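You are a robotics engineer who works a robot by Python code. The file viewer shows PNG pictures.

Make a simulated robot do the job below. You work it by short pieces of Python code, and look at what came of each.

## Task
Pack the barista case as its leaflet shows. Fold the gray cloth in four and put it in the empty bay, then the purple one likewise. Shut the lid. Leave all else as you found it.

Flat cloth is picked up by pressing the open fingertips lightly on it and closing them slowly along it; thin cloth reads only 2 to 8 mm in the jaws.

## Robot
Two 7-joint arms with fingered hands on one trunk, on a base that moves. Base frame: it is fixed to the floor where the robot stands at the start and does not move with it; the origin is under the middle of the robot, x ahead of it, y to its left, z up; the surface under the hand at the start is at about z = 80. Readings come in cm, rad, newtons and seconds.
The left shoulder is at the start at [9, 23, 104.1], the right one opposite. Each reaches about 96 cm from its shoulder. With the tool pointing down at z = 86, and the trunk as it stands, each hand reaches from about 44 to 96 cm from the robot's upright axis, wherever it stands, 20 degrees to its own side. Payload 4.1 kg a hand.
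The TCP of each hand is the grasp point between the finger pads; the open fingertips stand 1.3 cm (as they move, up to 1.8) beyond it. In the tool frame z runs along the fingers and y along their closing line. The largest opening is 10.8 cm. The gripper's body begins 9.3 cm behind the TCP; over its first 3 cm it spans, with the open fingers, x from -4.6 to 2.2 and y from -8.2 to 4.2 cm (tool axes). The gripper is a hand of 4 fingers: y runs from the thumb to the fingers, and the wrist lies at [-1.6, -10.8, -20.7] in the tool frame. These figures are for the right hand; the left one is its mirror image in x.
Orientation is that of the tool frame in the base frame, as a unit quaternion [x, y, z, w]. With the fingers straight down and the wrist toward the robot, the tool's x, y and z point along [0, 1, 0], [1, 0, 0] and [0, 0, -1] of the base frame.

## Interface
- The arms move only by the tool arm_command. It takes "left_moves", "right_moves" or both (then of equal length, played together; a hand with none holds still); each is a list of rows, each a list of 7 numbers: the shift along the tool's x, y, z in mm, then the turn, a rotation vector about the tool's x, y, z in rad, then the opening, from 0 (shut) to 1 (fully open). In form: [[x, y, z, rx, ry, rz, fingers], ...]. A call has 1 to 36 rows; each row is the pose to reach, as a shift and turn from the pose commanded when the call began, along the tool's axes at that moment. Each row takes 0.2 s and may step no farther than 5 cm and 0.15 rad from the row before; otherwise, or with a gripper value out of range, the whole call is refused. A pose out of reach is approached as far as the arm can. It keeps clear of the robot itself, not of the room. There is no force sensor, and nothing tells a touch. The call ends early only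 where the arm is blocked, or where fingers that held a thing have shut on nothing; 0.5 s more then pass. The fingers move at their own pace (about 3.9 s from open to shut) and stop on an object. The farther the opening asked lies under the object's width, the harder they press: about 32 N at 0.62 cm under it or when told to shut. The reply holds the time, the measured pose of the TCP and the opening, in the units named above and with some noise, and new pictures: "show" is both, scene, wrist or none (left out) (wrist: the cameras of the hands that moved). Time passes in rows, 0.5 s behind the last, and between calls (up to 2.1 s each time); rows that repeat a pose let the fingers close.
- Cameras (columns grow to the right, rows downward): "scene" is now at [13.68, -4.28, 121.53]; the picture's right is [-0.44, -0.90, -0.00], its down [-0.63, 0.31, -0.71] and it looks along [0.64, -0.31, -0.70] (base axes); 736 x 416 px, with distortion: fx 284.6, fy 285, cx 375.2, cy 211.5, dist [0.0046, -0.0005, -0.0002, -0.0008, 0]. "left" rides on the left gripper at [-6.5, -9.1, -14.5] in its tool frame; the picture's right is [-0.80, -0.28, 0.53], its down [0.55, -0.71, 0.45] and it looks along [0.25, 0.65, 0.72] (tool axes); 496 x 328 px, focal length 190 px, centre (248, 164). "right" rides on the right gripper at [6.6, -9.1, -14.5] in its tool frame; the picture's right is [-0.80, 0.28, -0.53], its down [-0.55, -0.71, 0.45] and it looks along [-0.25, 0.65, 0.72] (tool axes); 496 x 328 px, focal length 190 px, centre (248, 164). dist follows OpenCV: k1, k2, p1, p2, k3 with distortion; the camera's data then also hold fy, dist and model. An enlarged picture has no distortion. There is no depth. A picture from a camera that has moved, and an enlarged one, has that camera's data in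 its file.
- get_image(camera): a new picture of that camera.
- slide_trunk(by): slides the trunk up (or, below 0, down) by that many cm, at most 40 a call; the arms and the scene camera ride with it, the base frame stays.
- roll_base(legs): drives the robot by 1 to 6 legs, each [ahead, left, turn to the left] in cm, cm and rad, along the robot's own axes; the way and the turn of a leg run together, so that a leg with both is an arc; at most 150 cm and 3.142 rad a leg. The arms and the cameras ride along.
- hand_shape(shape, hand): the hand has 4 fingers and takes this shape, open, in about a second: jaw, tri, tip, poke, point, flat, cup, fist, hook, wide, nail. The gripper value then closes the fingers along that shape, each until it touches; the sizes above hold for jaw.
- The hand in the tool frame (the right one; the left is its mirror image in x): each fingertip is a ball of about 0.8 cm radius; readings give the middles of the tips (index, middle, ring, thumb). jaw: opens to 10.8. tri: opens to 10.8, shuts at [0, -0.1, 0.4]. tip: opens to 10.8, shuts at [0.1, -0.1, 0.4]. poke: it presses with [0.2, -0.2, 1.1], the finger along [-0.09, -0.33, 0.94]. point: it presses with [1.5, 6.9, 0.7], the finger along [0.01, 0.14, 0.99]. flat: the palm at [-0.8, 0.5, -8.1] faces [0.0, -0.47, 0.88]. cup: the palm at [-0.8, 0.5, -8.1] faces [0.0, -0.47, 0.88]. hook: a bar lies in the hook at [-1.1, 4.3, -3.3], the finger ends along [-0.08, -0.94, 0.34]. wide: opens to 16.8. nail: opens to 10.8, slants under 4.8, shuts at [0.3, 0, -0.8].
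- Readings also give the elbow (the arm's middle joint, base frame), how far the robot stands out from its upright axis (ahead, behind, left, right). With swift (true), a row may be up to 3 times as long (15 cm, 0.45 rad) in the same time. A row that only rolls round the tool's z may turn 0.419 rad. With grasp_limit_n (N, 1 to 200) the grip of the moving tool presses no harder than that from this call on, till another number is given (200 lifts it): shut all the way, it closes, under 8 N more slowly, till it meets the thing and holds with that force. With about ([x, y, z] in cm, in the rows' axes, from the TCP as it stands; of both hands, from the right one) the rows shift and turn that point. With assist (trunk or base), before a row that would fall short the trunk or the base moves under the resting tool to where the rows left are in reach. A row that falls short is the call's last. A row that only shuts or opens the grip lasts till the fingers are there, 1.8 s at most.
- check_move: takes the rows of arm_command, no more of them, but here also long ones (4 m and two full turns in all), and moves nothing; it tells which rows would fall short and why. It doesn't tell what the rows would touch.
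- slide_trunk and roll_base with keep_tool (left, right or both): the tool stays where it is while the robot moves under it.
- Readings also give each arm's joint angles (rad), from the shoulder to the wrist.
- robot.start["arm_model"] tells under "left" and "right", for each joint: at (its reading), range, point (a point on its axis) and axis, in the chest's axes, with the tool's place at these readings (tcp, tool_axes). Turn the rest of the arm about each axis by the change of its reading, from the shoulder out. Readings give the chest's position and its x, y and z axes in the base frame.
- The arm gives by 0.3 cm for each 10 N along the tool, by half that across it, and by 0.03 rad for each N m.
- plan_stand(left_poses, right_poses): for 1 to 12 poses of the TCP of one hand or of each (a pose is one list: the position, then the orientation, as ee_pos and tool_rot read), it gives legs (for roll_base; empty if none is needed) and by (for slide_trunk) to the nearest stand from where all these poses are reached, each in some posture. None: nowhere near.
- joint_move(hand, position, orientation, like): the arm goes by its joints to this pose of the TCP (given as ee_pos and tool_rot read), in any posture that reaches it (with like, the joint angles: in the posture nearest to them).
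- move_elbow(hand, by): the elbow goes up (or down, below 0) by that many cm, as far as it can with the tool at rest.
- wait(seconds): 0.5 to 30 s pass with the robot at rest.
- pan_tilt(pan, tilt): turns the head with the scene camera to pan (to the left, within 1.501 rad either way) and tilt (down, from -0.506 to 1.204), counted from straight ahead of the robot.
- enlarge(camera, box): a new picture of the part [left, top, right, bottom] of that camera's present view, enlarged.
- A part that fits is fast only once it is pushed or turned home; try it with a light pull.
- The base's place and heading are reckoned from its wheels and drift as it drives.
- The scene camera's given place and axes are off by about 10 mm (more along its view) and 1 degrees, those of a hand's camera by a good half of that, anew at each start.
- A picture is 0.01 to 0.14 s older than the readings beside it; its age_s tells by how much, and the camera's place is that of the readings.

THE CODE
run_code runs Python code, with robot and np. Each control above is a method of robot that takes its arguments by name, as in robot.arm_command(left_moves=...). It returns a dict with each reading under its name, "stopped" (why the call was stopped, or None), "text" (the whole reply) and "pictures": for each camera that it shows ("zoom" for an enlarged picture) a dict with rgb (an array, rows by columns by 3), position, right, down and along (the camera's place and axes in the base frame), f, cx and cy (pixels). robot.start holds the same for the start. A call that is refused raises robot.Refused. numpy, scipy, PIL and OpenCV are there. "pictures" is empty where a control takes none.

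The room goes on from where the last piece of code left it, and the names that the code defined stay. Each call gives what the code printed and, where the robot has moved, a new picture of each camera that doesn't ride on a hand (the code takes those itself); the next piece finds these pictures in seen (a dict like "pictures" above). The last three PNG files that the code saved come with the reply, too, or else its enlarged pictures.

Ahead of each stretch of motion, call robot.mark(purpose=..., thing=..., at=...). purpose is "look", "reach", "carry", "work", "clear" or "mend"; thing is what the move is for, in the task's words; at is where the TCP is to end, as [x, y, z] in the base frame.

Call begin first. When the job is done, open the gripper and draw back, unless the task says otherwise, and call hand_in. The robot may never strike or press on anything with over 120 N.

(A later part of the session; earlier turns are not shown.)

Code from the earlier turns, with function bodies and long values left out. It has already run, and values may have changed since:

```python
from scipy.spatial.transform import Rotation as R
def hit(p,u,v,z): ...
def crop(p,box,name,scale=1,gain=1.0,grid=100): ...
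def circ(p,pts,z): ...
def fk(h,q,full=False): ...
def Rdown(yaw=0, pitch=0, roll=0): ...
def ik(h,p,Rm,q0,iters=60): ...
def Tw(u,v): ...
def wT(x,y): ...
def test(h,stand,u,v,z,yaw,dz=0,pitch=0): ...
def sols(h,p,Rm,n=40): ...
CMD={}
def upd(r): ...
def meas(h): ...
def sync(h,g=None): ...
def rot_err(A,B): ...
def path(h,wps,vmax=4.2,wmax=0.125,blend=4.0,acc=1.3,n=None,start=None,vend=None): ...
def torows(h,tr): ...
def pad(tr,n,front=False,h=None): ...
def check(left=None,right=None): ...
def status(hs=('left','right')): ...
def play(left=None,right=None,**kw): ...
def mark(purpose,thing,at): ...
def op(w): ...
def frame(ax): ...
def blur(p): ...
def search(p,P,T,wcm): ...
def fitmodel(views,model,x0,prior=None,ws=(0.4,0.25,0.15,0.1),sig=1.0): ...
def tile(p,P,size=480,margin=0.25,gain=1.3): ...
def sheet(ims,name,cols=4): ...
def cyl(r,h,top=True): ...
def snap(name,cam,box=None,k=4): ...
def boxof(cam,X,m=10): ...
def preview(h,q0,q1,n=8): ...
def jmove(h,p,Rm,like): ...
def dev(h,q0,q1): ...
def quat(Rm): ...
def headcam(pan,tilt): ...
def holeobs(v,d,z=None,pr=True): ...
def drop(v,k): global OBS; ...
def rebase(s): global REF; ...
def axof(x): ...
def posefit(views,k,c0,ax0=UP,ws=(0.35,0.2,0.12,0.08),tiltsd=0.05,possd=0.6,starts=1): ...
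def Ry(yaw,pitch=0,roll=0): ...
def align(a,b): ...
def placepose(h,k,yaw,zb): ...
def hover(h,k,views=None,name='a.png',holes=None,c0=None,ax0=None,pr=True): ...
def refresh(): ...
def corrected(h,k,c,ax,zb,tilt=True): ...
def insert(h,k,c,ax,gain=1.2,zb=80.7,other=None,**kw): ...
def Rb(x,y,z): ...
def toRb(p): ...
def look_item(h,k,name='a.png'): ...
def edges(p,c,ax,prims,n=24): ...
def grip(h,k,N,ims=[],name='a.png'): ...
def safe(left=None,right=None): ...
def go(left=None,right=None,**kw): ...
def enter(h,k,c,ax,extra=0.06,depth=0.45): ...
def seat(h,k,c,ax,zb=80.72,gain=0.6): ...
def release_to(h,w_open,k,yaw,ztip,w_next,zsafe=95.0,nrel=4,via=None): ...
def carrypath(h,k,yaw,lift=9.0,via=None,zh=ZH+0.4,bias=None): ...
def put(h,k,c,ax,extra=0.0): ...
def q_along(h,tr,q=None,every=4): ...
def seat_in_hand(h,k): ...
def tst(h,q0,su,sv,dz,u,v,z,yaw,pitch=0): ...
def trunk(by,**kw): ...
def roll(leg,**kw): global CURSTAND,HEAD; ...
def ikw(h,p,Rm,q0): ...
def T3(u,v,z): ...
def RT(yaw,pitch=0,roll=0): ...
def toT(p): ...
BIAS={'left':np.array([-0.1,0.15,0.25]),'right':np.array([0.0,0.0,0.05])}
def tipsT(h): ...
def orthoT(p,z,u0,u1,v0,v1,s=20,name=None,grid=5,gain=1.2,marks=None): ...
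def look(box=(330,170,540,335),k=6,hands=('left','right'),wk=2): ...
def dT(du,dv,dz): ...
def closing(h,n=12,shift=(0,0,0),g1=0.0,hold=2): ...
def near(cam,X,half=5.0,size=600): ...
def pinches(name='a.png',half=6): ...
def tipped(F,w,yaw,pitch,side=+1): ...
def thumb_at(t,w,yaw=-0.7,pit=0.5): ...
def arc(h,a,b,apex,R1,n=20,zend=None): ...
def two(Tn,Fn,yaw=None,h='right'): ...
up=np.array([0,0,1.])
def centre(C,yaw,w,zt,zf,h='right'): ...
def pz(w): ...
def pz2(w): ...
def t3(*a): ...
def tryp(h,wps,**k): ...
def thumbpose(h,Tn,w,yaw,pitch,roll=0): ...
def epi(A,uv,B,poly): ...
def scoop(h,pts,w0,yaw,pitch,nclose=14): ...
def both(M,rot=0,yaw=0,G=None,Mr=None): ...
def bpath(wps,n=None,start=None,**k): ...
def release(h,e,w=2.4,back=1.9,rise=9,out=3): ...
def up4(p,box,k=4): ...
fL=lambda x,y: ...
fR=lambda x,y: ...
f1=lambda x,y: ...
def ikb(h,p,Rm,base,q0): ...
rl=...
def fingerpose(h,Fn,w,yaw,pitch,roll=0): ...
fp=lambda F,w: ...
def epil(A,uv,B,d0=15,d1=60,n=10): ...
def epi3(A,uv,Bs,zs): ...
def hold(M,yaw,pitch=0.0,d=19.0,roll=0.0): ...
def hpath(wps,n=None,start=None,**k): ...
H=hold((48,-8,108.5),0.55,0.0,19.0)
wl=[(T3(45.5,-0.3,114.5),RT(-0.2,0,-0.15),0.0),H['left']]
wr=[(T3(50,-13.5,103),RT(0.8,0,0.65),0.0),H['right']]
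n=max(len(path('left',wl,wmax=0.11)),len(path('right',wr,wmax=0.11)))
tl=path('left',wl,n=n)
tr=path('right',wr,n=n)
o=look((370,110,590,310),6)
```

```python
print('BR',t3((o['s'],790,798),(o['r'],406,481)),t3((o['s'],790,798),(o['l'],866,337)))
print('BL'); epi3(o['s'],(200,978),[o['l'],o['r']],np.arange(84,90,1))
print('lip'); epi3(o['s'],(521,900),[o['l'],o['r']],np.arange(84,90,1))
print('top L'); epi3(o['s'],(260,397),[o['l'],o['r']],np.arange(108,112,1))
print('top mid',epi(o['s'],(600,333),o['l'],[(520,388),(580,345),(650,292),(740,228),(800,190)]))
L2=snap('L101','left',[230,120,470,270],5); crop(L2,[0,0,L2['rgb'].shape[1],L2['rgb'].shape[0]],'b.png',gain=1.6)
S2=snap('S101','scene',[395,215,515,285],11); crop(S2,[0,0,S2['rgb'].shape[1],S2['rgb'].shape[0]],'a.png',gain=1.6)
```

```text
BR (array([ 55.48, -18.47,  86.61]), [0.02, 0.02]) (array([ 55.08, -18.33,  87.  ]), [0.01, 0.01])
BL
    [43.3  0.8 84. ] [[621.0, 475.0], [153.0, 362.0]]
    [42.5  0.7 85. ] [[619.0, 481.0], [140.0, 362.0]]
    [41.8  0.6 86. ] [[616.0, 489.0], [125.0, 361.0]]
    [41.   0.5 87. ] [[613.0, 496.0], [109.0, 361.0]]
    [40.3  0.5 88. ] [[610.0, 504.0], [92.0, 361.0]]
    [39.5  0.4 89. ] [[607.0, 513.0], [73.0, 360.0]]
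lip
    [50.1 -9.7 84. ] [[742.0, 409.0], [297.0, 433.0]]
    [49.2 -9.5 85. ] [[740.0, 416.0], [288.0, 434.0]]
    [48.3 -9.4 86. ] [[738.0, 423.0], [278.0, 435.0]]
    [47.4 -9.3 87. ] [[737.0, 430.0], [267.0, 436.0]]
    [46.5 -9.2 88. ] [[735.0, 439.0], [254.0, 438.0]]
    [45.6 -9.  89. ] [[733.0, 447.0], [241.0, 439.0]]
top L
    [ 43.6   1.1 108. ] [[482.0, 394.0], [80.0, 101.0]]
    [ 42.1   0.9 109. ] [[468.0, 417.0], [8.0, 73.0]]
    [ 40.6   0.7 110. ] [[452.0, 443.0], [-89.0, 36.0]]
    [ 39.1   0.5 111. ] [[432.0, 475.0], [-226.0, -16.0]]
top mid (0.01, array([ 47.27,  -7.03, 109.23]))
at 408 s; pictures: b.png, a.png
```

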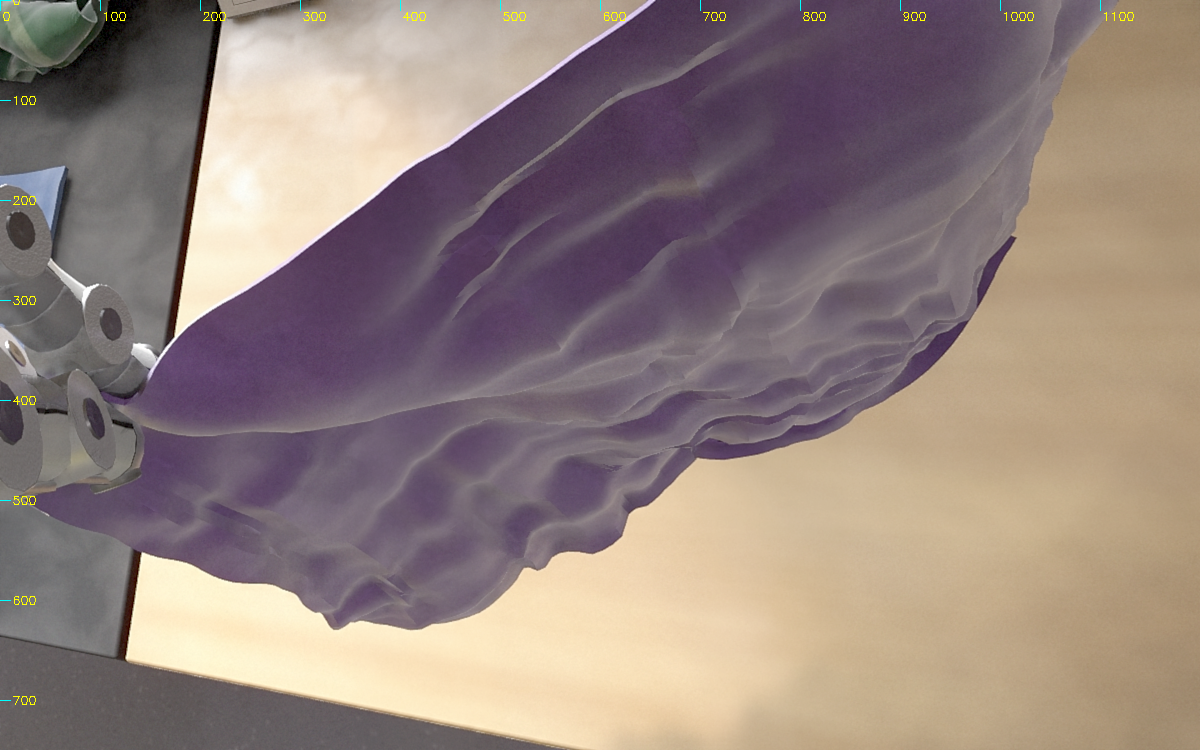

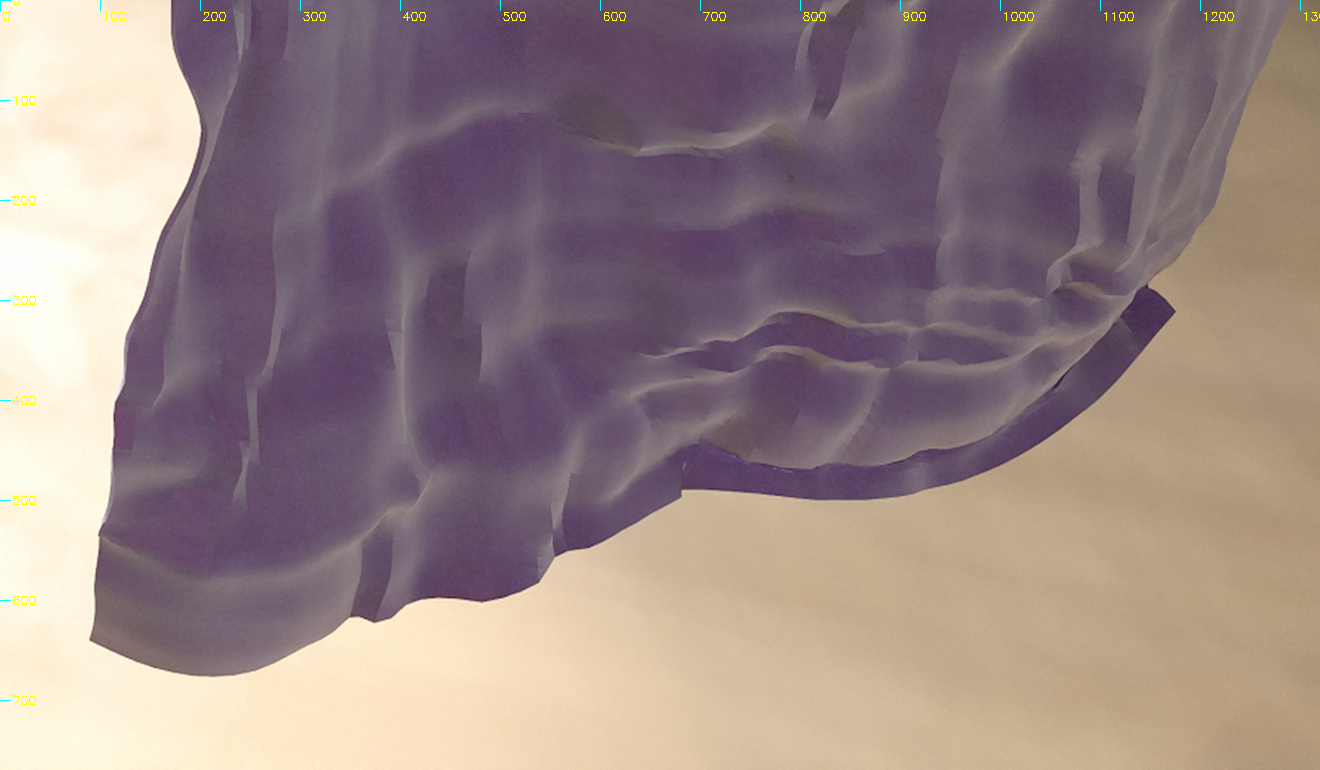

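```python
print([toT(hit(o['s'],*uv,80)).round(2) for uv in [(0,1105),(180,1153),(350,1198)]])
Y=np.pi/2; U=48.4; D=19.5
wps=[(((U,-15,106.3),Y,0.0,D),3.0),(((U,-9.5,100.8),Y,0.05,D),1.6),(((U,0,95),Y,0.15,D),1.6),(((U,6.5,91),Y,0.15,D),1.4)]
tl,tr=hpath(wps,wmax=0.1,blend=2.5); print(len(tl))
print([round(float(np.linalg.norm(a[0]+BIAS['left']-b[0])),1) for a,b in zip(tl,tr)])
q_along('left',tl,every=5); q_along('right',tr,every=8)
safe(tl,tr); print('ok')
```

```text
[array([38.88,  6.76, 80.  ]), array([38.87,  0.26, 80.  ]), array([38.87, -5.62, 80.  ])]
34
[18.9, 18.5, 18.0, 17.6, 17.2, 17.0, 16.8, 16.8, 16.8, 17.0, 17.2, 17.6, 18.0, 18.5, 19.1, 19.4, 19.5, 19.5, 19.5, 19.5, 19.5, 19.5, 19.5, 19.5, 19.5, 19.5, 19.5, 19.5, 19.5, 19.5, 19.5, 19.5, 19.5, 19.5]
    [ 50.   1. 108.] [ 2.16  0.63 -1.65  1.75 -1.45  1.7  -0.88] 0.0 [39. 26. 26.]
    [ 49.  -4. 107.] [ 2.19  0.43 -1.69  1.53 -1.26  1.81 -0.6 ] 0.0 [40. 18. 25.]
    [ 47. -10. 106.] [ 2.2   0.25 -1.75  1.29 -1.04  1.89 -0.35] 0.0 [40. 12. 23.]
    [ 47.  -6. 102.] [ 2.12  0.29 -1.78  1.41 -1.08  1.85 -0.25] 0.0 [41. 14. 21.]
    [47.  1. 97.] [ 2.05  0.36 -1.84  1.57 -1.17  1.81 -0.19] 0.0 [43. 18. 19.]
    [47.  7. 93.] [ 1.98  0.45 -1.91  1.7  -1.26  1.76 -0.15] 0.0 [44. 22. 17.]
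    [47. 11. 91.] [ 1.93  0.52 -1.95  1.77 -1.33  1.71 -0.13] 0.0 [45. 25. 16.]
    [ 64. -11. 107.] [ 1.27  0.91 -0.72  1.89  1.53 -1.37  0.18] 0.0 [ 41. -45.   1.]
    [ 67. -10. 106.] [ 1.32  0.77 -0.69  1.55  1.81 -1.5  -0.5 ] 0.0 [ 43. -40.   0.]
    [67. -0. 98.] [ 1.23  0.61 -0.75  1.55  1.68 -1.32 -0.49] 0.0 [ 45. -35.  -5.]
    [67. 10. 92.] [ 1.21  0.41 -0.84  1.44  1.56 -1.17 -0.49] 0.0 [ 45. -29.  -9.]
    [67. 11. 91.] [ 1.22  0.37 -0.85  1.4   1.54 -1.15 -0.49] 0.0 [ 45. -27.  -9.]
ok
at 408 s; pictures: scene
```

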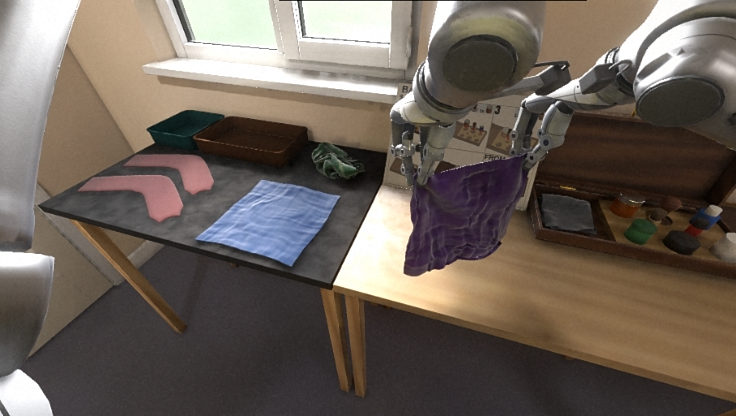

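```python
MID=[(T3(48,-8,108.5),RT(0.55,0.0),19.0/30)]
def mid(M,yaw,pitch,d): return (T3(*M),RT(yaw,pitch),d/30)
def hp(wps,**k):
    t=path('right',[mid(*w[0])+tuple(w[1:]) for w in wps],start=MID[0],**k)
    tl=[(p+Rm[:,0]*g*15-BIAS['left'],Rm,0.0) for p,Rm,g in t]; tr=[(p-Rm[:,0]*g*15-BIAS['right'],Rm,0.0) for p,Rm,g in t]
    return tl,tr,t
tl,tr,tm=hp(wps,wmax=0.1,blend=2.5); print(len(tl),tl[0][0]-CMD['left'][0],tr[0][0]-CMD['right'][0])
mark('work','purple cloth',tr[-1][0])
go(left=tl,right=tr); MID[0]=tm[-1]
print(tipsT('left'),tipsT('right'))
o=look((350,150,560,320),6)
```

```text
34 [-0.14932956 -0.17052648 -0.03478168] [ 0.1330451  -0.05057371 -0.03478168]
left [38.96  1.45 91.07] dp [-0.31  0.19  0.32] dr [ 0.0005  0.     -0.0039] w 0.0 q [ 2.08  0.47 -2.12  1.81 -1.23  1.55 -0.17] elb [36.1, 11.7, 133.5]
right [58.59 -1.21 90.85] dp [ 0.09 -0.08 -0.1 ] dr [ 0.0023 -0.0022 -0.002 ] w 0.03 q [ 1.21  0.38 -0.86  1.42  1.53 -1.15 -0.48] elb [32.3, -37.2, 103.5]
[[39.64  6.91 90.62]
 [37.12  6.67 90.69]
 [38.54  6.1  90.67]] [[57.24  7.3  90.62]
 [59.31  6.94 90.67]
 [58.08  6.09 90.54]]
views 94
at 417 s; pictures: scene, a.png, b.png
```

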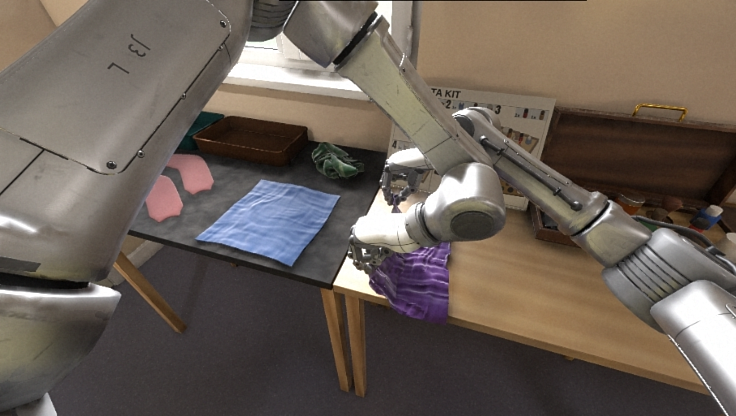

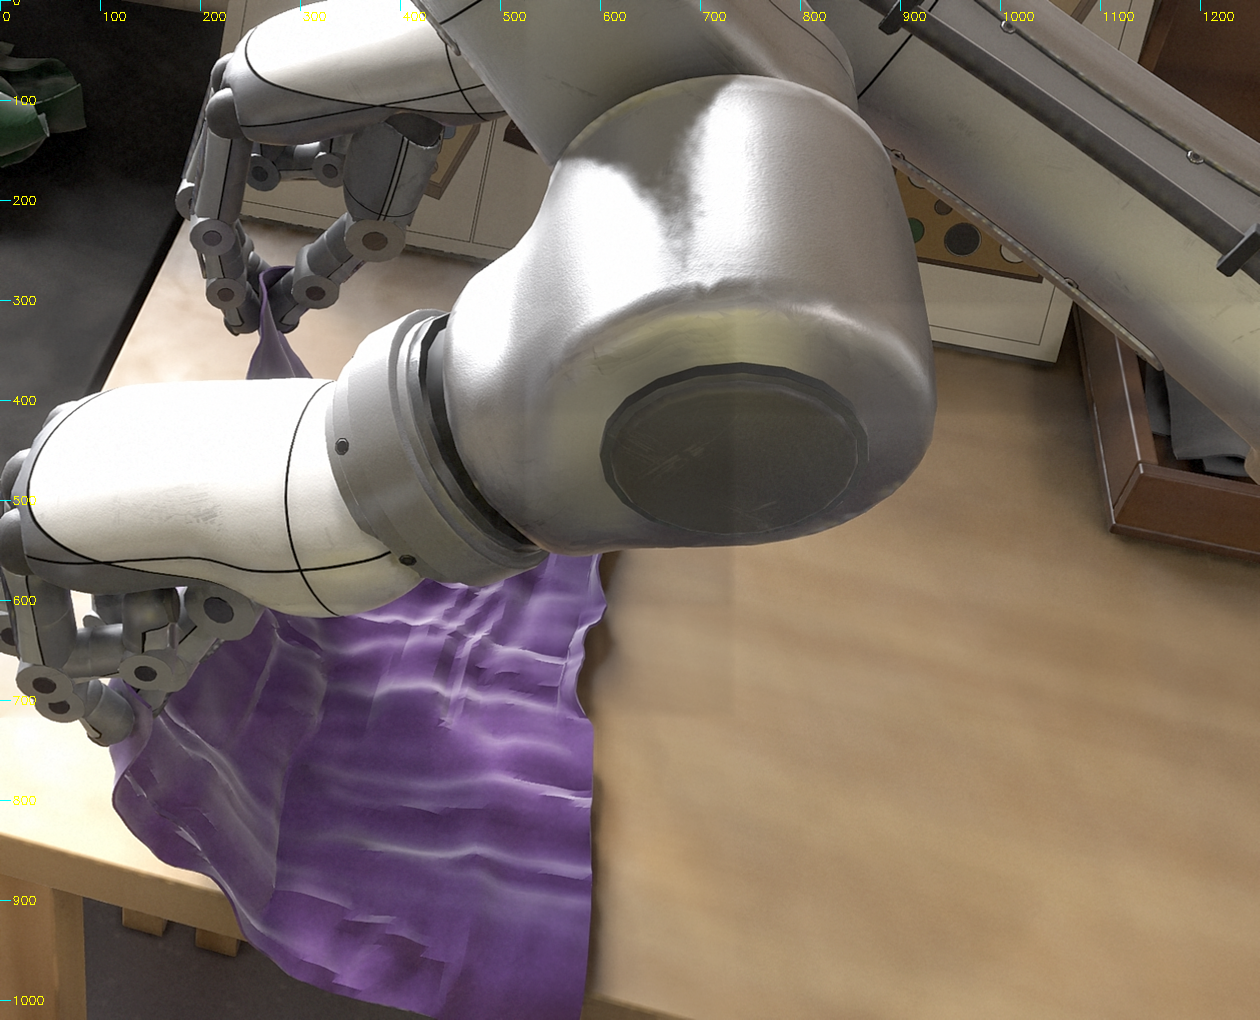

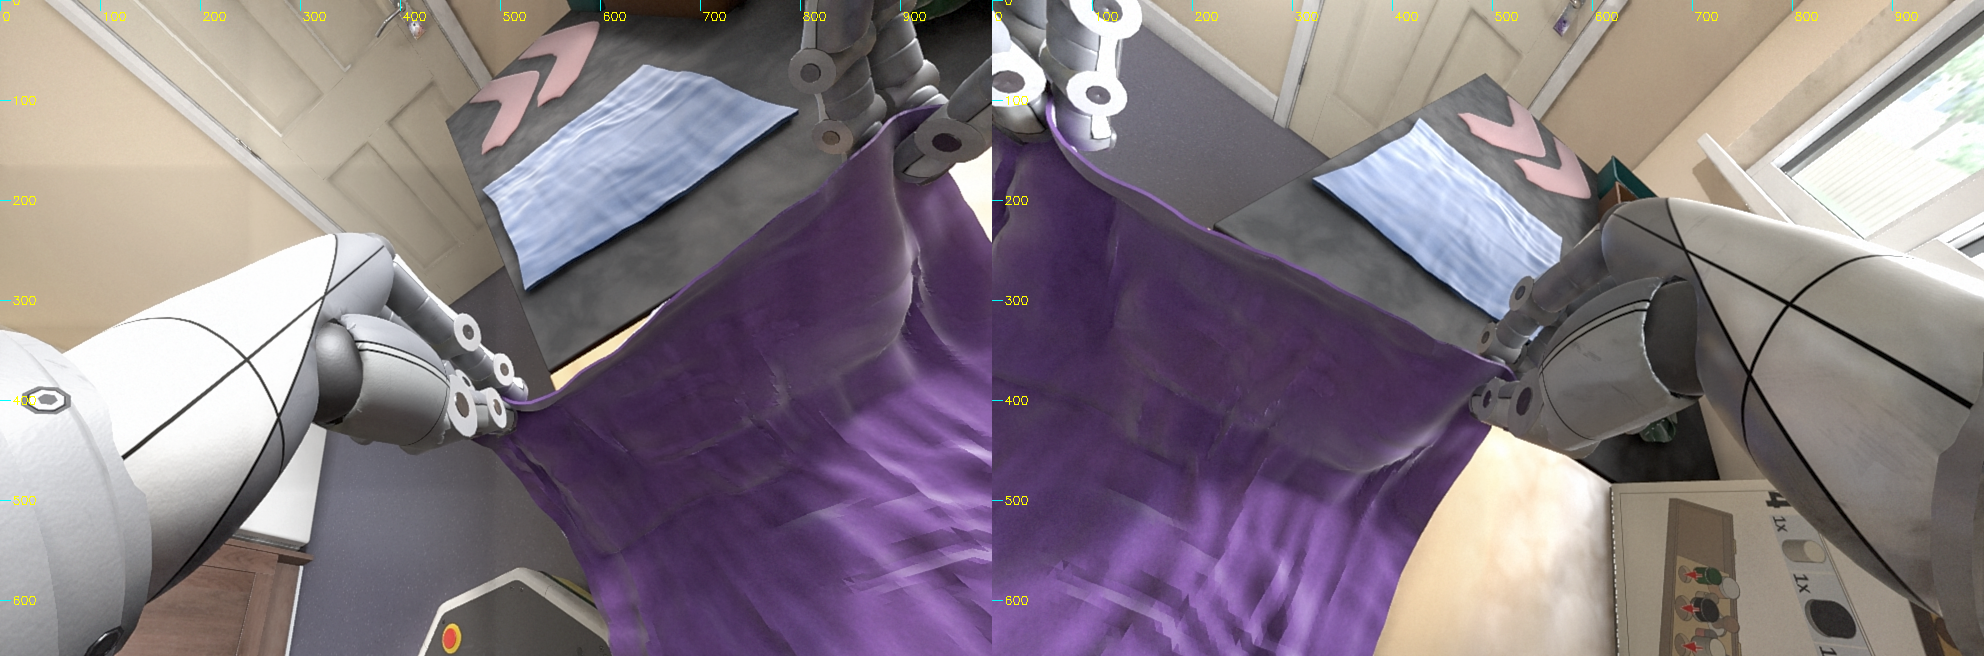

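```python
S=snap('S102','scene',[340,180,500,345],6)
ims=[orthoT(p,80.3,32,66,-14,12,s=24,grid=2) for p in (S,o['l'],o['r'])]
sheet(ims,'a.png',3)
```

```text
at 417 s; pictures: a.png
```

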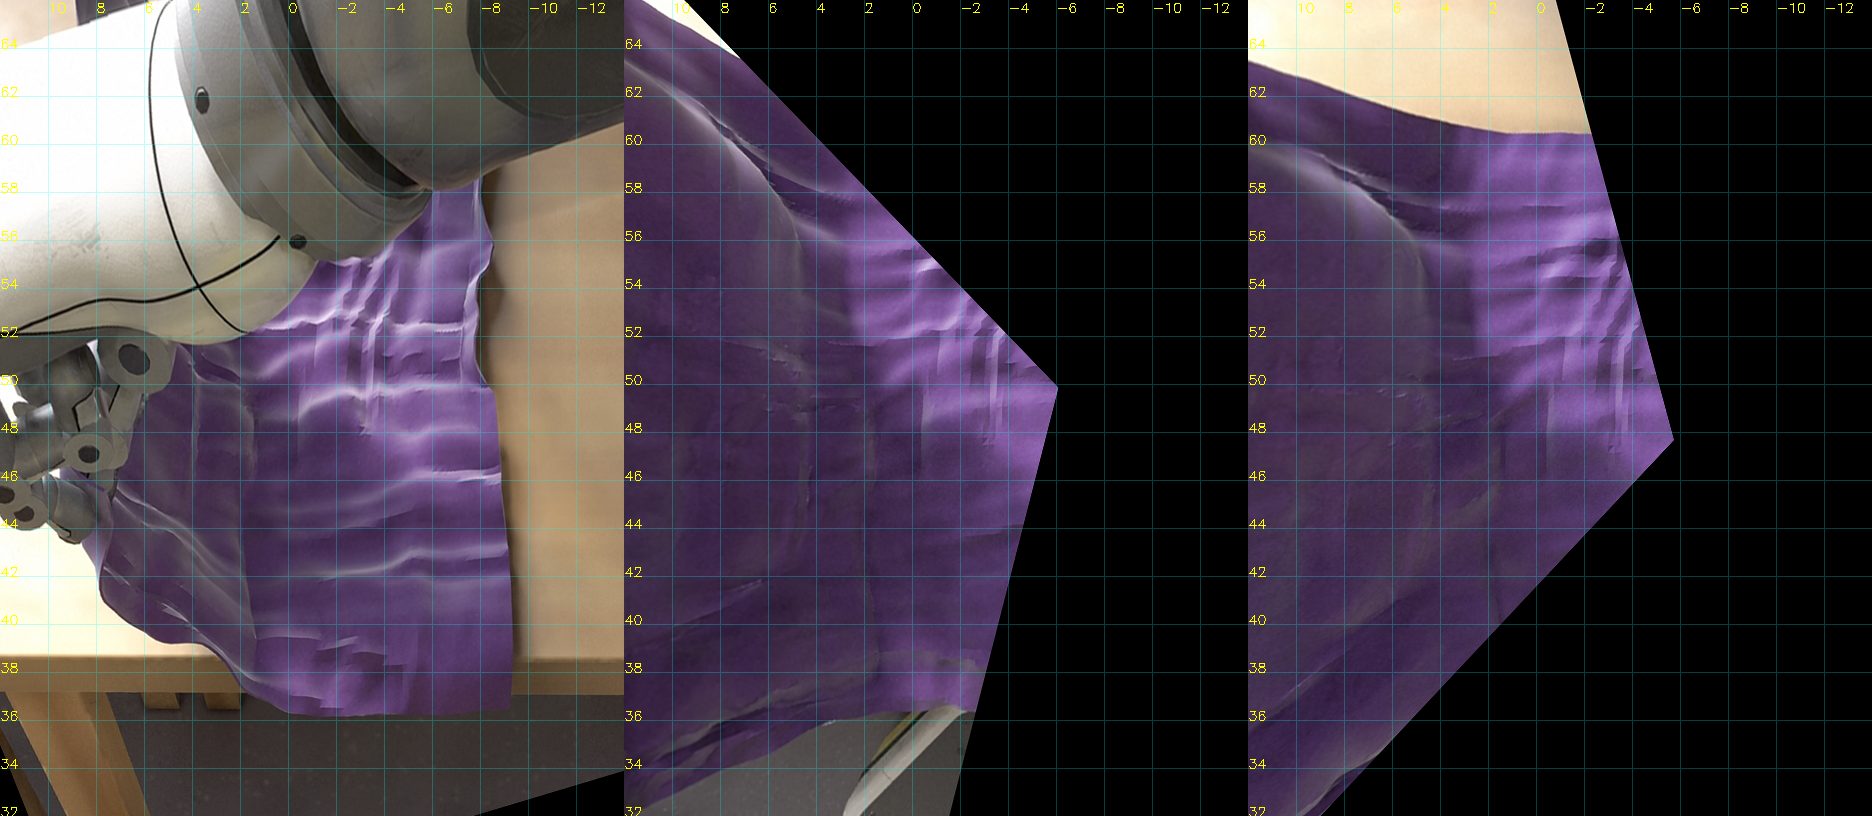

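```python
Y2=1.59
wps=[(((U,3.6,90.3),Y,0.15,D),1.4),(((U,-1,88.4),Y,0.2,D),1.5),(((U,-4.7,85.4),Y2,0.28,D),1.4),(((U,-6.6,83.3),Y2,0.34,D),1.1),(((U,-7.35,81.9),Y2,0.38,D),0.8)]
tl,tr,tm=hp(wps,wmax=0.1,blend=2.0); print(len(tl))
q_along('left',tl,every=5)
safe(tl,tr)
rl=release('left',tl[-1],out=0); rr=release('right',tr[-1],out=0)
safe(tl+rl,tr+rr)
mark('work','purple cloth',tr[-1][0])
go(left=tl,right=tr); MID[0]=tm[-1]
print(tipsT('left'),tipsT('right'))
o=look((350,180,540,335),6)
ims=[orthoT(p,80.6,32,66,-14,12,s=24,grid=2) for p in (o['s'],o['l'],o['r'])]
sheet(ims,'c.png',3)
```

```text
15
    [47.  5. 89.] [ 2.04  0.29 -2.09  1.62 -1.16  1.6  -0.17] 0.0 [43. 15. 17.]
    [47. -0. 85.] [ 1.97  0.05 -2.12  1.36 -1.11  1.71 -0.19] 0.0 [43.  8. 12.]
    [47. -3. 82.] [ 1.91 -0.1  -2.17  1.16 -1.09  1.79 -0.23] 0.0 [42.  4.  7.]
Traceback (most recent call last):
  File "code173", line 6, in <module>
    safe(tl,tr)
    ~~~~^^^^^^^
  File "code37", line 7, in safe
    if not t.startswith('every row'): raise RuntimeError(t)
                                      ^^^^^^^^^^^^^^^^^^^^^
RuntimeError: left hand would fall short: row 14, 15 (row 14: the arm would meet the other arm; short by 0.6 cm and 0.017 rad; the last pose is in reach with the trunk moved by 5.0 cm; with assist the robot looks for a place from which the rows are in reach)
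left fingertips at the last pose, as now bent (base frame): [[38.3, -12.1, 81.6], [35.8, -12.1, 81.6], [34.1, -15.3, 88.4], [37.2, -12.8, 81.4]]
right fingertips at the last pose, as now bent (base frame): [[55.9, -13.7, 81.6], [57.9, -14.3, 81.6], [59.1, -18.1, 88.1], [56.6, -15.0, 81.4]]
at 417 s; pictures: scene
```

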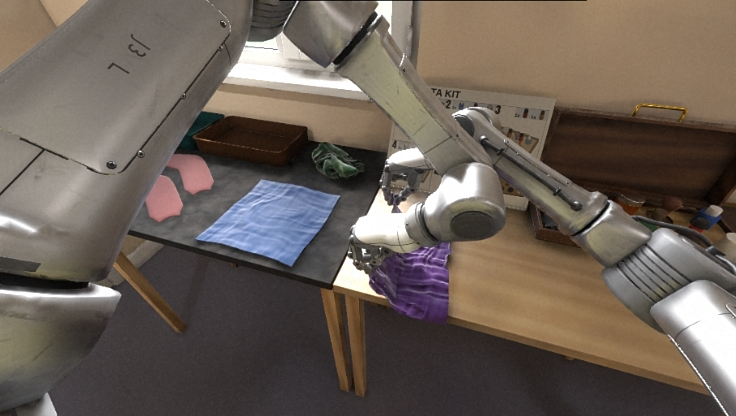

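```python
def adj(t,dy,h):
    n=len(t); return [(p,R.from_rotvec([0,0,dy*min(1,(i+1)/n*1.3)]).as_matrix()@Rm,g) for i,(p,Rm,g) in enumerate(t)]
for pe,dl,dr in [(0.38,-0.2,0.1),(0.3,-0.15,0.1),(0.3,-0.3,0.15),(0.25,0,0),(0.2,-0.2,0.1)]:
    wps=[(((U,3.6,90.3),Y,0.15,D),1.4),(((U,-1,88.4),Y,0.18,D),1.5),(((U,-4.7,85.4),Y2,pe-0.06,D),1.4),(((U,-6.6,83.3),Y2,pe-0.02,D),1.1),(((U,-7.35,81.9),Y2,pe,D),0.8)]
    tl,tr,tm=hp(wps,wmax=0.1,blend=2.0); tl=adj(tl,dl,'left'); tr=adj(tr,dr,'right')
    rl=release('left',tl[-1],out=0); rr=release('right',tr[-1],out=0)
    try: safe(tl+rl,tr+rr); print(pe,dl,dr,'ok')
    except Exception as ex: print(pe,dl,dr,len(tl),len(rl),str(ex)[:230])
```

```text
0.38 -0.2 0.1 ok
0.3 -0.15 0.1 ok
0.3 -0.3 0.15 ok
0.25 0 0 ok
0.2 -0.2 0.1 ok
at 417 s; pictures: scene
```

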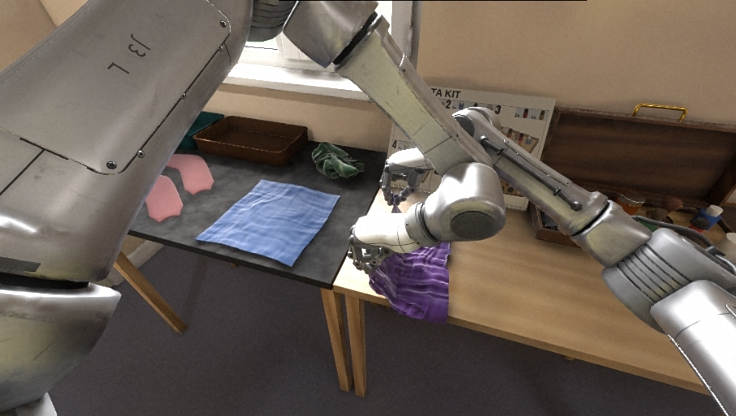

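```python
pe,dl,dr=0.35,-0.2,0.12
wps=[(((U,3.6,90.3),Y,0.15,D),1.4),(((U,-1,88.4),Y,0.18,D),1.5),(((U,-4.7,85.4),Y2,pe-0.06,D),1.4),(((U,-6.6,83.3),Y2,pe-0.02,D),1.1),(((U,-7.35,81.9),Y2,pe,D),0.8)]
tl,tr,tm=hp(wps,wmax=0.1,blend=2.0); tl=adj(tl,dl,'left'); tr=adj(tr,dr,'right')
mark('work','purple cloth',tr[-1][0])
go(left=tl,right=tr); MID[0]=tm[-1]
print(tipsT('left'),tipsT('right'))
o=look((350,180,540,335),6)
ims=[orthoT(p,80.6,32,66,-14,12,s=24,grid=2) for p in (o['s'],o['l'],o['r'])]
sheet(ims,'c.png',3)
```

```text
left [ 37.13 -12.47  81.94] dp [-0.31  0.19  0.29] dr [ 0.0004  0.0007 -0.0047] w 0.0 q [ 1.88 -0.04 -2.04  1.32 -1.32  1.79 -0.22] elb [33.9, -4.1, 120.4]
right [ 56.79 -14.74  81.68] dp [ 0.07 -0.07 -0.17] dr [-0.0023 -0.0011 -0.0027] w 0.03 q [ 0.95  0.53 -0.69  1.35  1.81 -1.23 -1.03] elb [26.4, -45.1, 96.8]
[[39.71 -7.28 81.58]
 [37.18 -7.07 81.6 ]
 [38.48 -7.87 81.47]] [[57.1  -6.47 81.62]
 [59.2  -6.54 81.6 ]
 [58.09 -7.51 81.32]]
views 95
at 421 s; pictures: scene, a.png, b.png, c.png
```

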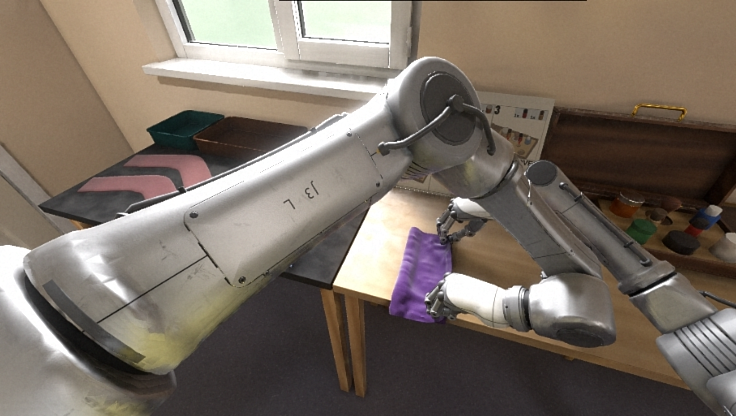

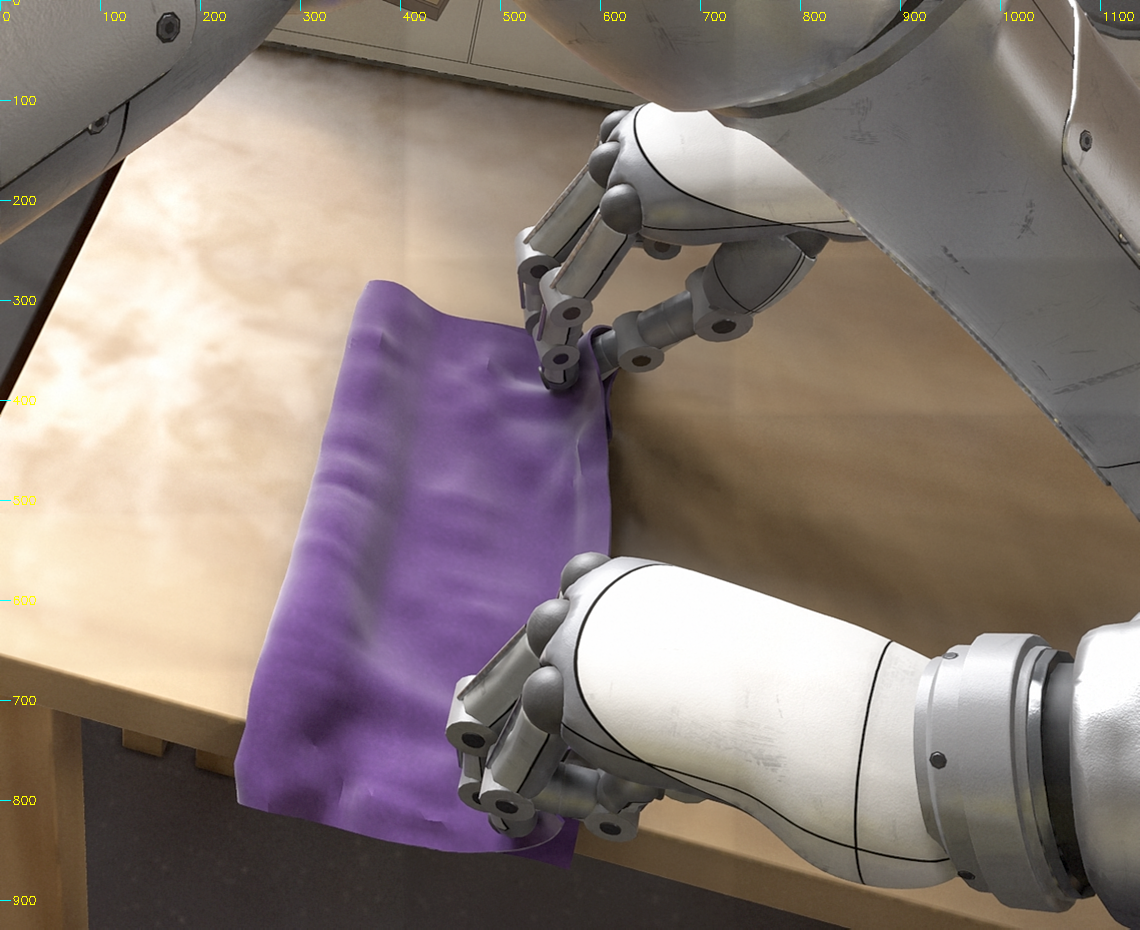

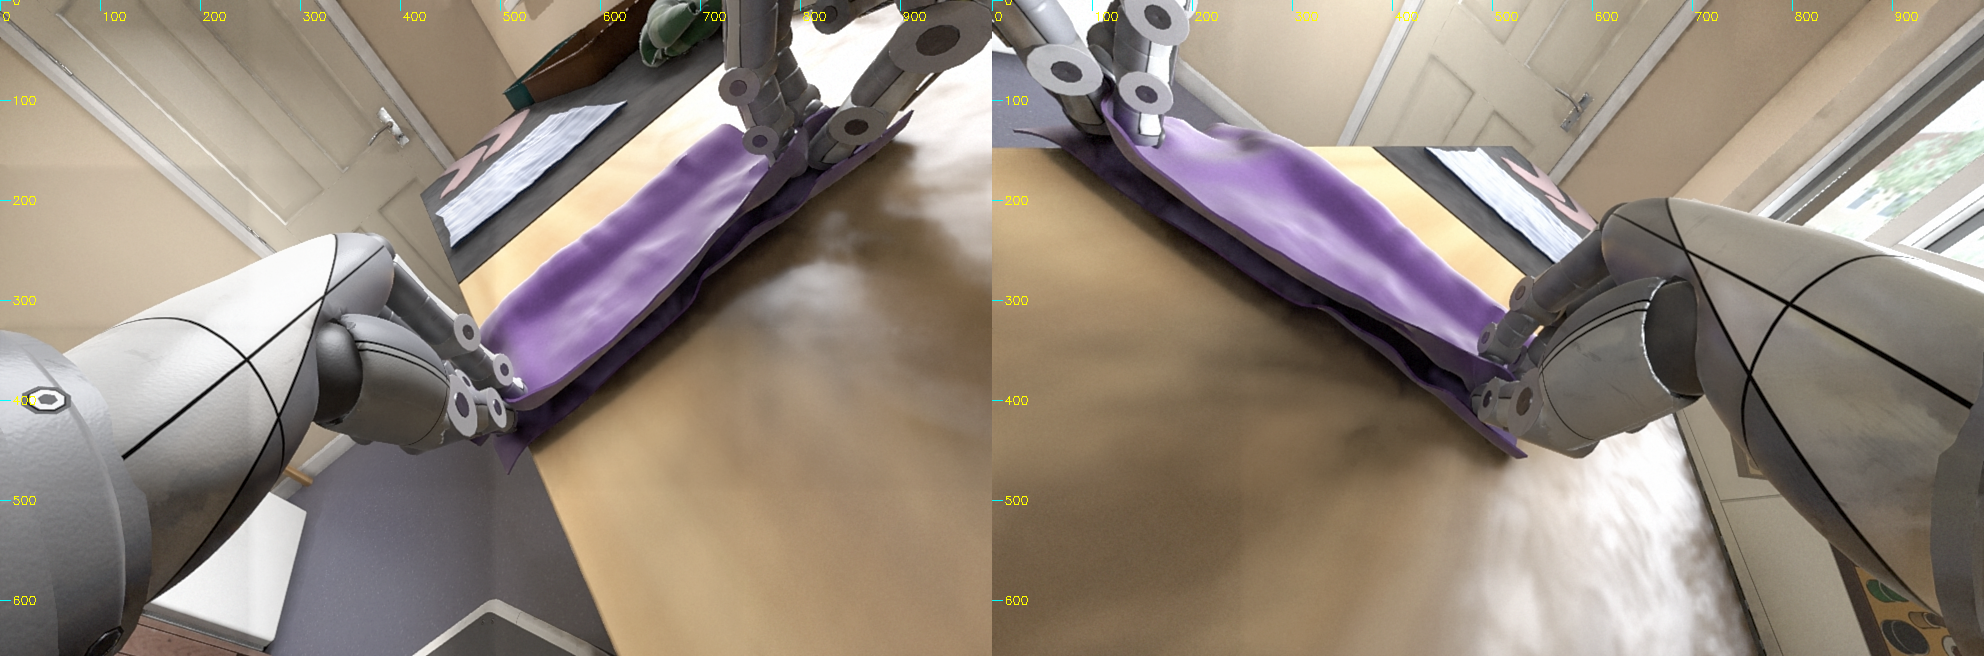

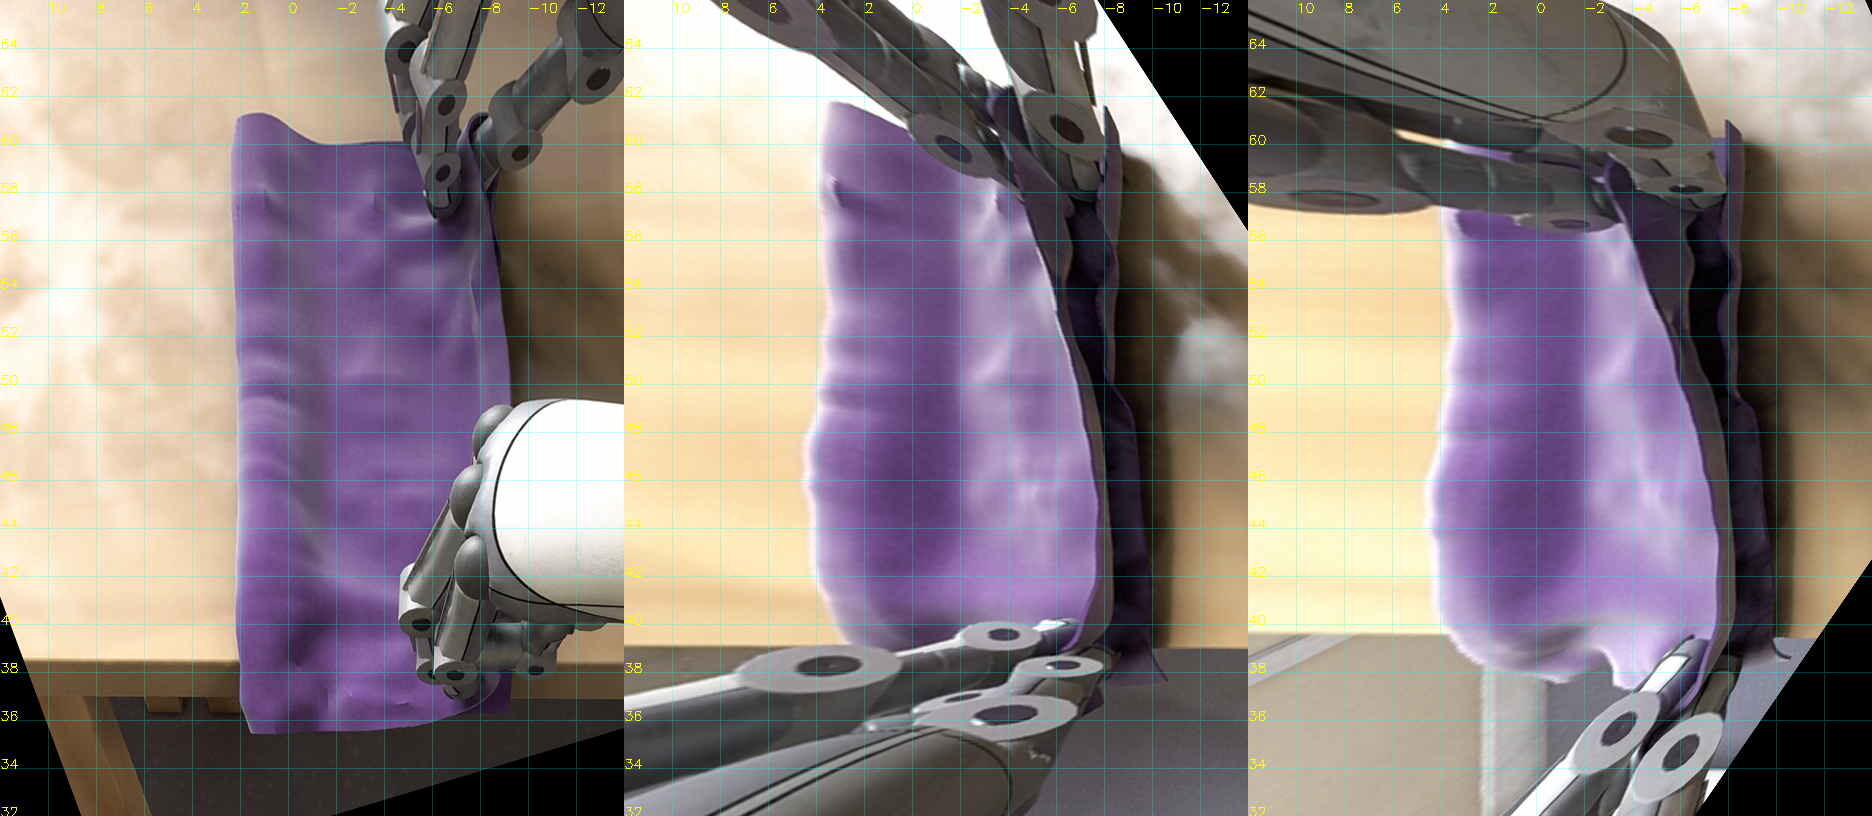

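```python
T={}
for h in ('left','right'):
    p,Rm,g=CMD[h]; sh=dT(0.45,0,0)
    t=[(p+sh*0.5,Rm,0.0),(p+sh,Rm,0.0)]
    t+=release(h,t[-1],out=0,rise=8)
    T[h]=t
el,er=T['left'][-1],T['right'][-1]
print(len(T['left']),toT(el[0]),toT(er[0]))
# rebuild tails so that the rise flows on into the approach
for h,wp in (('left',[(T3(37.5,-4,95),RT(0.6,0.3),op(4.5),3.0),(T3(35.5,8,93),RT(-0.35,0.4),op(6.0),3.0)]),('right',[(T3(50,-14,93),RT(1.15,0.4),op(5),3.0),(T3(41,-15,92),RT(0.75,0.45),op(6.0),3.0)])):
    t=T[h][:6]; q,Rm,g=t[-1]; hd=Rm[:,1].copy(); hd[2]=0; hd/=np.linalg.norm(hd)
    t+=path(h,[(q-hd*1.9+up*0.5,None,None,0.6),(q-hd*2.7+up*3.5,None,None,1.3),(q-hd*2.9+up*8,None,op(3.2),2.2)]+wp,start=t[-1],blend=2.5,n=30)
    T[h]=t
print(len(T['left']),len(T['right']))
q_along('left',T['left'],every=6); q_along('right',T['right'],every=6)
safe(T['left'],T['right']); print('ok')
for h in T: print([toT(x[0]).round(1).tolist() for x in T[h][::3]])
```

```text
16 [ 38.72190358 -10.40048312  90.06147737] [58.98293427 -9.90870706 90.26147737]
36 36
    [48. -2. 82.] [ 1.88 -0.02 -2.05  1.32 -1.33  1.79 -0.24] 0.0 [43.  7.  7.]
    [47. -4. 85.] [ 1.94 -0.04 -2.01  1.29 -1.28  1.83 -0.27] 0.0 [42.  5.  9.]
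    [47. -3. 92.] [ 2.09  0.11 -1.91  1.6  -1.42  1.78 -0.36] 0.0 [41.  8. 17.]
    [46.  1. 95.] [ 2.19  0.31 -1.86  2.05 -1.73  1.62 -0.47] 0.0 [40. 14. 23.]
    [45.  8. 94.] [ 2.55  0.12 -2.28  2.47 -2.29  1.15 -0.  ] 0.4 [30.  5. 30.]
    [44. 13. 93.] [ 2.44  0.1  -2.53  2.47 -2.82  1.43  0.09] 12.2 [34.  6. 26.]
    [67. -1. 82.] [ 0.97  0.5  -0.69  1.32  1.81 -1.23 -1.03] 0.0 [ 41. -35. -16.]
    [67. -3. 83.] [ 0.97  0.54 -0.67  1.33  1.83 -1.26 -1.04] 0.0 [ 41. -36. -15.]
    [67. -4. 90.] [ 1.02  0.6  -0.64  1.42  1.87 -1.28 -0.93] 0.0 [ 41. -38. -13.]
    [62. -7. 92.] [ 0.82  0.83 -0.63  1.93  1.6  -0.97 -0.41] 0.0 [ 35. -47. -14.]
    [55. -9. 93.] [ 0.57  0.91 -0.6   2.34  0.97 -0.9   0.26] 0.0 [ 28. -51. -18.]
    [ 49. -10.  92.] [ 1.15  1.3  -1.66  2.47 -0.19 -0.68  1.62] 0.0 [ 30. -55.   1.]
Traceback (most recent call last):
  File "code176", line 17, in <module>
    safe(T['left'],T['right']); print('ok')
    ~~~~^^^^^^^^^^^^^^^^^^^^^^
  File "code37", line 7, in safe
    if not t.startswith('every row'): raise RuntimeError(t)
                                      ^^^^^^^^^^^^^^^^^^^^^
RuntimeError: left hand would fall short: row 31, 32, 33, 34, 35, 36 (row 31: joint 4 at its end (1 is at the shoulder); short by 0.9 cm and 0.07 rad; the last pose is in reach with the trunk moved by -15.0 cm; with assist the robot looks for a place from which the rows are in reach)
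left fingertips at the last pose, as now bent (base frame): [[35.8, 2.2, 93.0], [36.8, 4.5, 93.0], [34.4, 7.3, 99.7], [35.6, 3.5, 92.8]]
right fingertips at the last pose, as now bent (base frame): [[38.9, -18.9, 91.8], [39.8, -20.7, 91.8], [37.4, -24.5, 98.0], [38.4, -20.2, 91.5]]
at 421 s; pictures: scene
```

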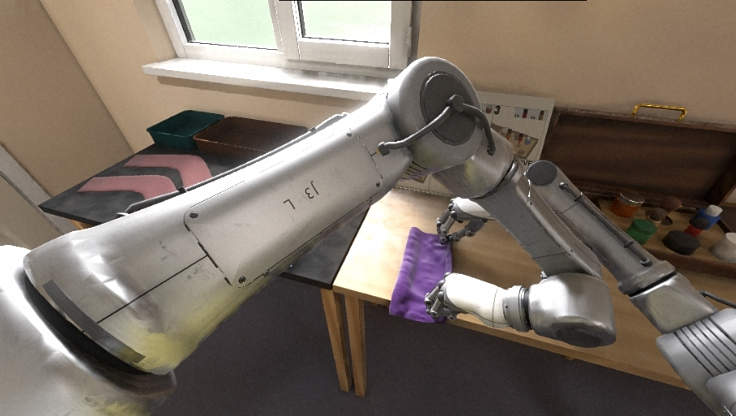

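```python
def relflow(h,wp,n=None,sh=dT(0.45,0,0)):
    p,Rm,g=CMD[h]; t=[(p+sh*0.5,Rm,0.0),(p+sh,Rm,0.0)]
    t+=release(h,t[-1],out=0,rise=8)[:4]; q,Rm,g=t[-1]; hd=Rm[:,1].copy(); hd[2]=0; hd/=np.linalg.norm(hd)
    return t+path(h,[(q-hd*1.9+up*0.5,None,None,0.6),(q-hd*2.7+up*3.5,None,None,1.3),(q-hd*2.9+up*7,None,op(3.2),2.2)]+wp,start=t[-1],blend=2.5,n=n)
wl=[(T3(43,0,91),RT(0.55,0.25),op(4.5),3.2),(T3(41.5,9,88.5),RT(-0.6,0.35),op(6.0),3.2)]
wr=[(T3(52,-14,91),RT(1.2,0.35),op(5),3.0),(T3(44,-17,89),RT(0.8,0.45),op(6.0),3.0)]
tl=relflow('left',wl); tr=relflow('right',wr,n=len(tl)-6)
print(len(tl),len(tr))
q=q_along('left',tl,every=6); qr=q_along('right',tr,every=12)
pl=thumbpose('left',(33,3,79.5),6.6,-0.7,0.55); pr=thumbpose('right',(33,-10,79.5),6.6,0.55,0.55)
t2=path('left',[pl],start=tl[-1]); q_along('left',t2,q,every=3)
t3_=path('right',[pr],start=tr[-1]); q_along('right',t3_,qr,every=3)
for a,b in ((tl,tr),(tl+t2,tr+t3_)):
    try: safe(a,b); print('ok')
    except Exception as ex: print(str(ex)[:400])
```

```text
37 37
    [48. -2. 82.] [ 1.88 -0.02 -2.05  1.32 -1.33  1.79 -0.24] 0.0 [43.  7.  7.]
    [47. -4. 85.] [ 1.94 -0.04 -2.01  1.29 -1.28  1.83 -0.27] 0.0 [42.  5.  9.]
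    [49. -1. 90.] [ 2.05  0.16 -1.95  1.63 -1.51  1.72 -0.4 ] 0.0 [42. 10. 16.]
    [51.  5. 91.] [ 2.1   0.43 -2.    2.06 -1.95  1.45 -0.57] 0.0 [42. 20. 21.]
    [51. 10. 90.] [ 2.11  0.62 -2.17  2.4  -2.57  1.27 -0.62] 0.0 [41. 27. 23.]
    [50. 14. 89.] [ 1.54  1.29 -1.72  2.44 -2.82  0.78 -1.57] 0.0 [32. 53. 10.]
    [50. 14. 88.] [ 1.54  1.3  -1.72  2.43 -2.82  0.75 -1.59] 0.0 [32. 53. 10.]
    [67. -3. 83.] [ 0.97  0.53 -0.67  1.33  1.83 -1.25 -1.04] 0.0 [ 41. -36. -15.]
    [63. -7. 90.] [ 0.85  0.79 -0.65  1.83  1.64 -1.01 -0.5 ] 0.0 [ 36. -45. -14.]
    [ 53. -12.  89.] [ 0.34  0.84 -0.56  2.44  0.61 -0.95  0.41] 0.0 [ 21. -50. -24.]
    [ 52. -12.  89.] [ 0.33  0.84 -0.56  2.45  0.6  -0.96  0.42] 0.0 [ 21. -50. -24.]
    [48. 11. 86.] [ 0.98  1.24 -1.19  2.46 -2.82  0.85 -1.89] 0.0 [30. 55. -3.]
    [44.  6. 82.] [ 0.3   0.89 -0.66  2.43 -2.82  0.83 -2.5 ] 0.0 [ 20.  52. -23.]
    [44.  5. 82.] [ 0.27  0.86 -0.64  2.43 -2.82  0.82 -2.54] 0.0 [ 19.  51. -24.]
    [49. -9. 86.] [ 0.32  0.83 -0.82  2.47  0.15 -0.94  0.72] 0.0 [ 20. -50. -25.]
    [44. -3. 82.] [ 0.08  0.49 -0.94  2.43 -0.3  -1.04  0.65] 0.0 [ 12. -39. -35.]
    [44. -3. 82.] [ 0.06  0.47 -0.95  2.42 -0.33 -1.04  0.65] 0.0 [ 11. -39. -35.]
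ok
ok
at 421 s; pictures: scene
```

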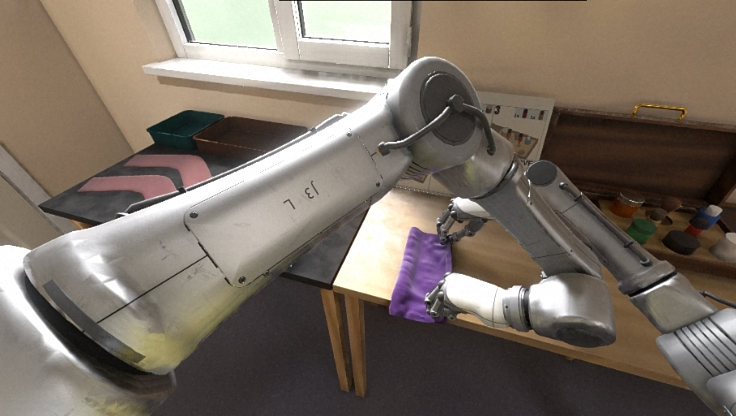

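```python
mark('clear','purple cloth',tr[-1][0])
go(left=tl,right=tr)
print(tipsT('left'),tipsT('right'))
o=look((350,180,540,335),6)
ims=[orthoT(p,80.6,32,66,-14,12,s=24,grid=2) for p in (o['s'],o['l'],o['r'])]
sheet(ims,'c.png',3)
```

```text
left [41.99  3.65 88.82] dp [-0.33  0.13  0.32] dr [ 0.0039  0.0015 -0.0016] w 5.84 q [ 1.6   1.3  -1.78  2.45 -2.84  0.75 -1.54] elb [29.5, 43.7, 124.3]
right [ 41.48 -22.54  88.87] dp [ 0.07  0.05 -0.13] dr [-0.0019 -0.0007 -0.0016] w 5.87 q [ 0.33  0.84 -0.57  2.45  0.58 -0.96  0.43] elb [5.0, -57.0, 89.0]
[[43.62  6.23 89.76]
 [44.65  7.73 89.63]
 [38.6  11.34 87.29]] [[ 45.89 -13.76  90.14]
 [ 47.11 -14.91  90.19]
 [ 42.04 -19.56  86.89]]
views 96
at 431 s; pictures: scene, a.png, b.png, c.png
```

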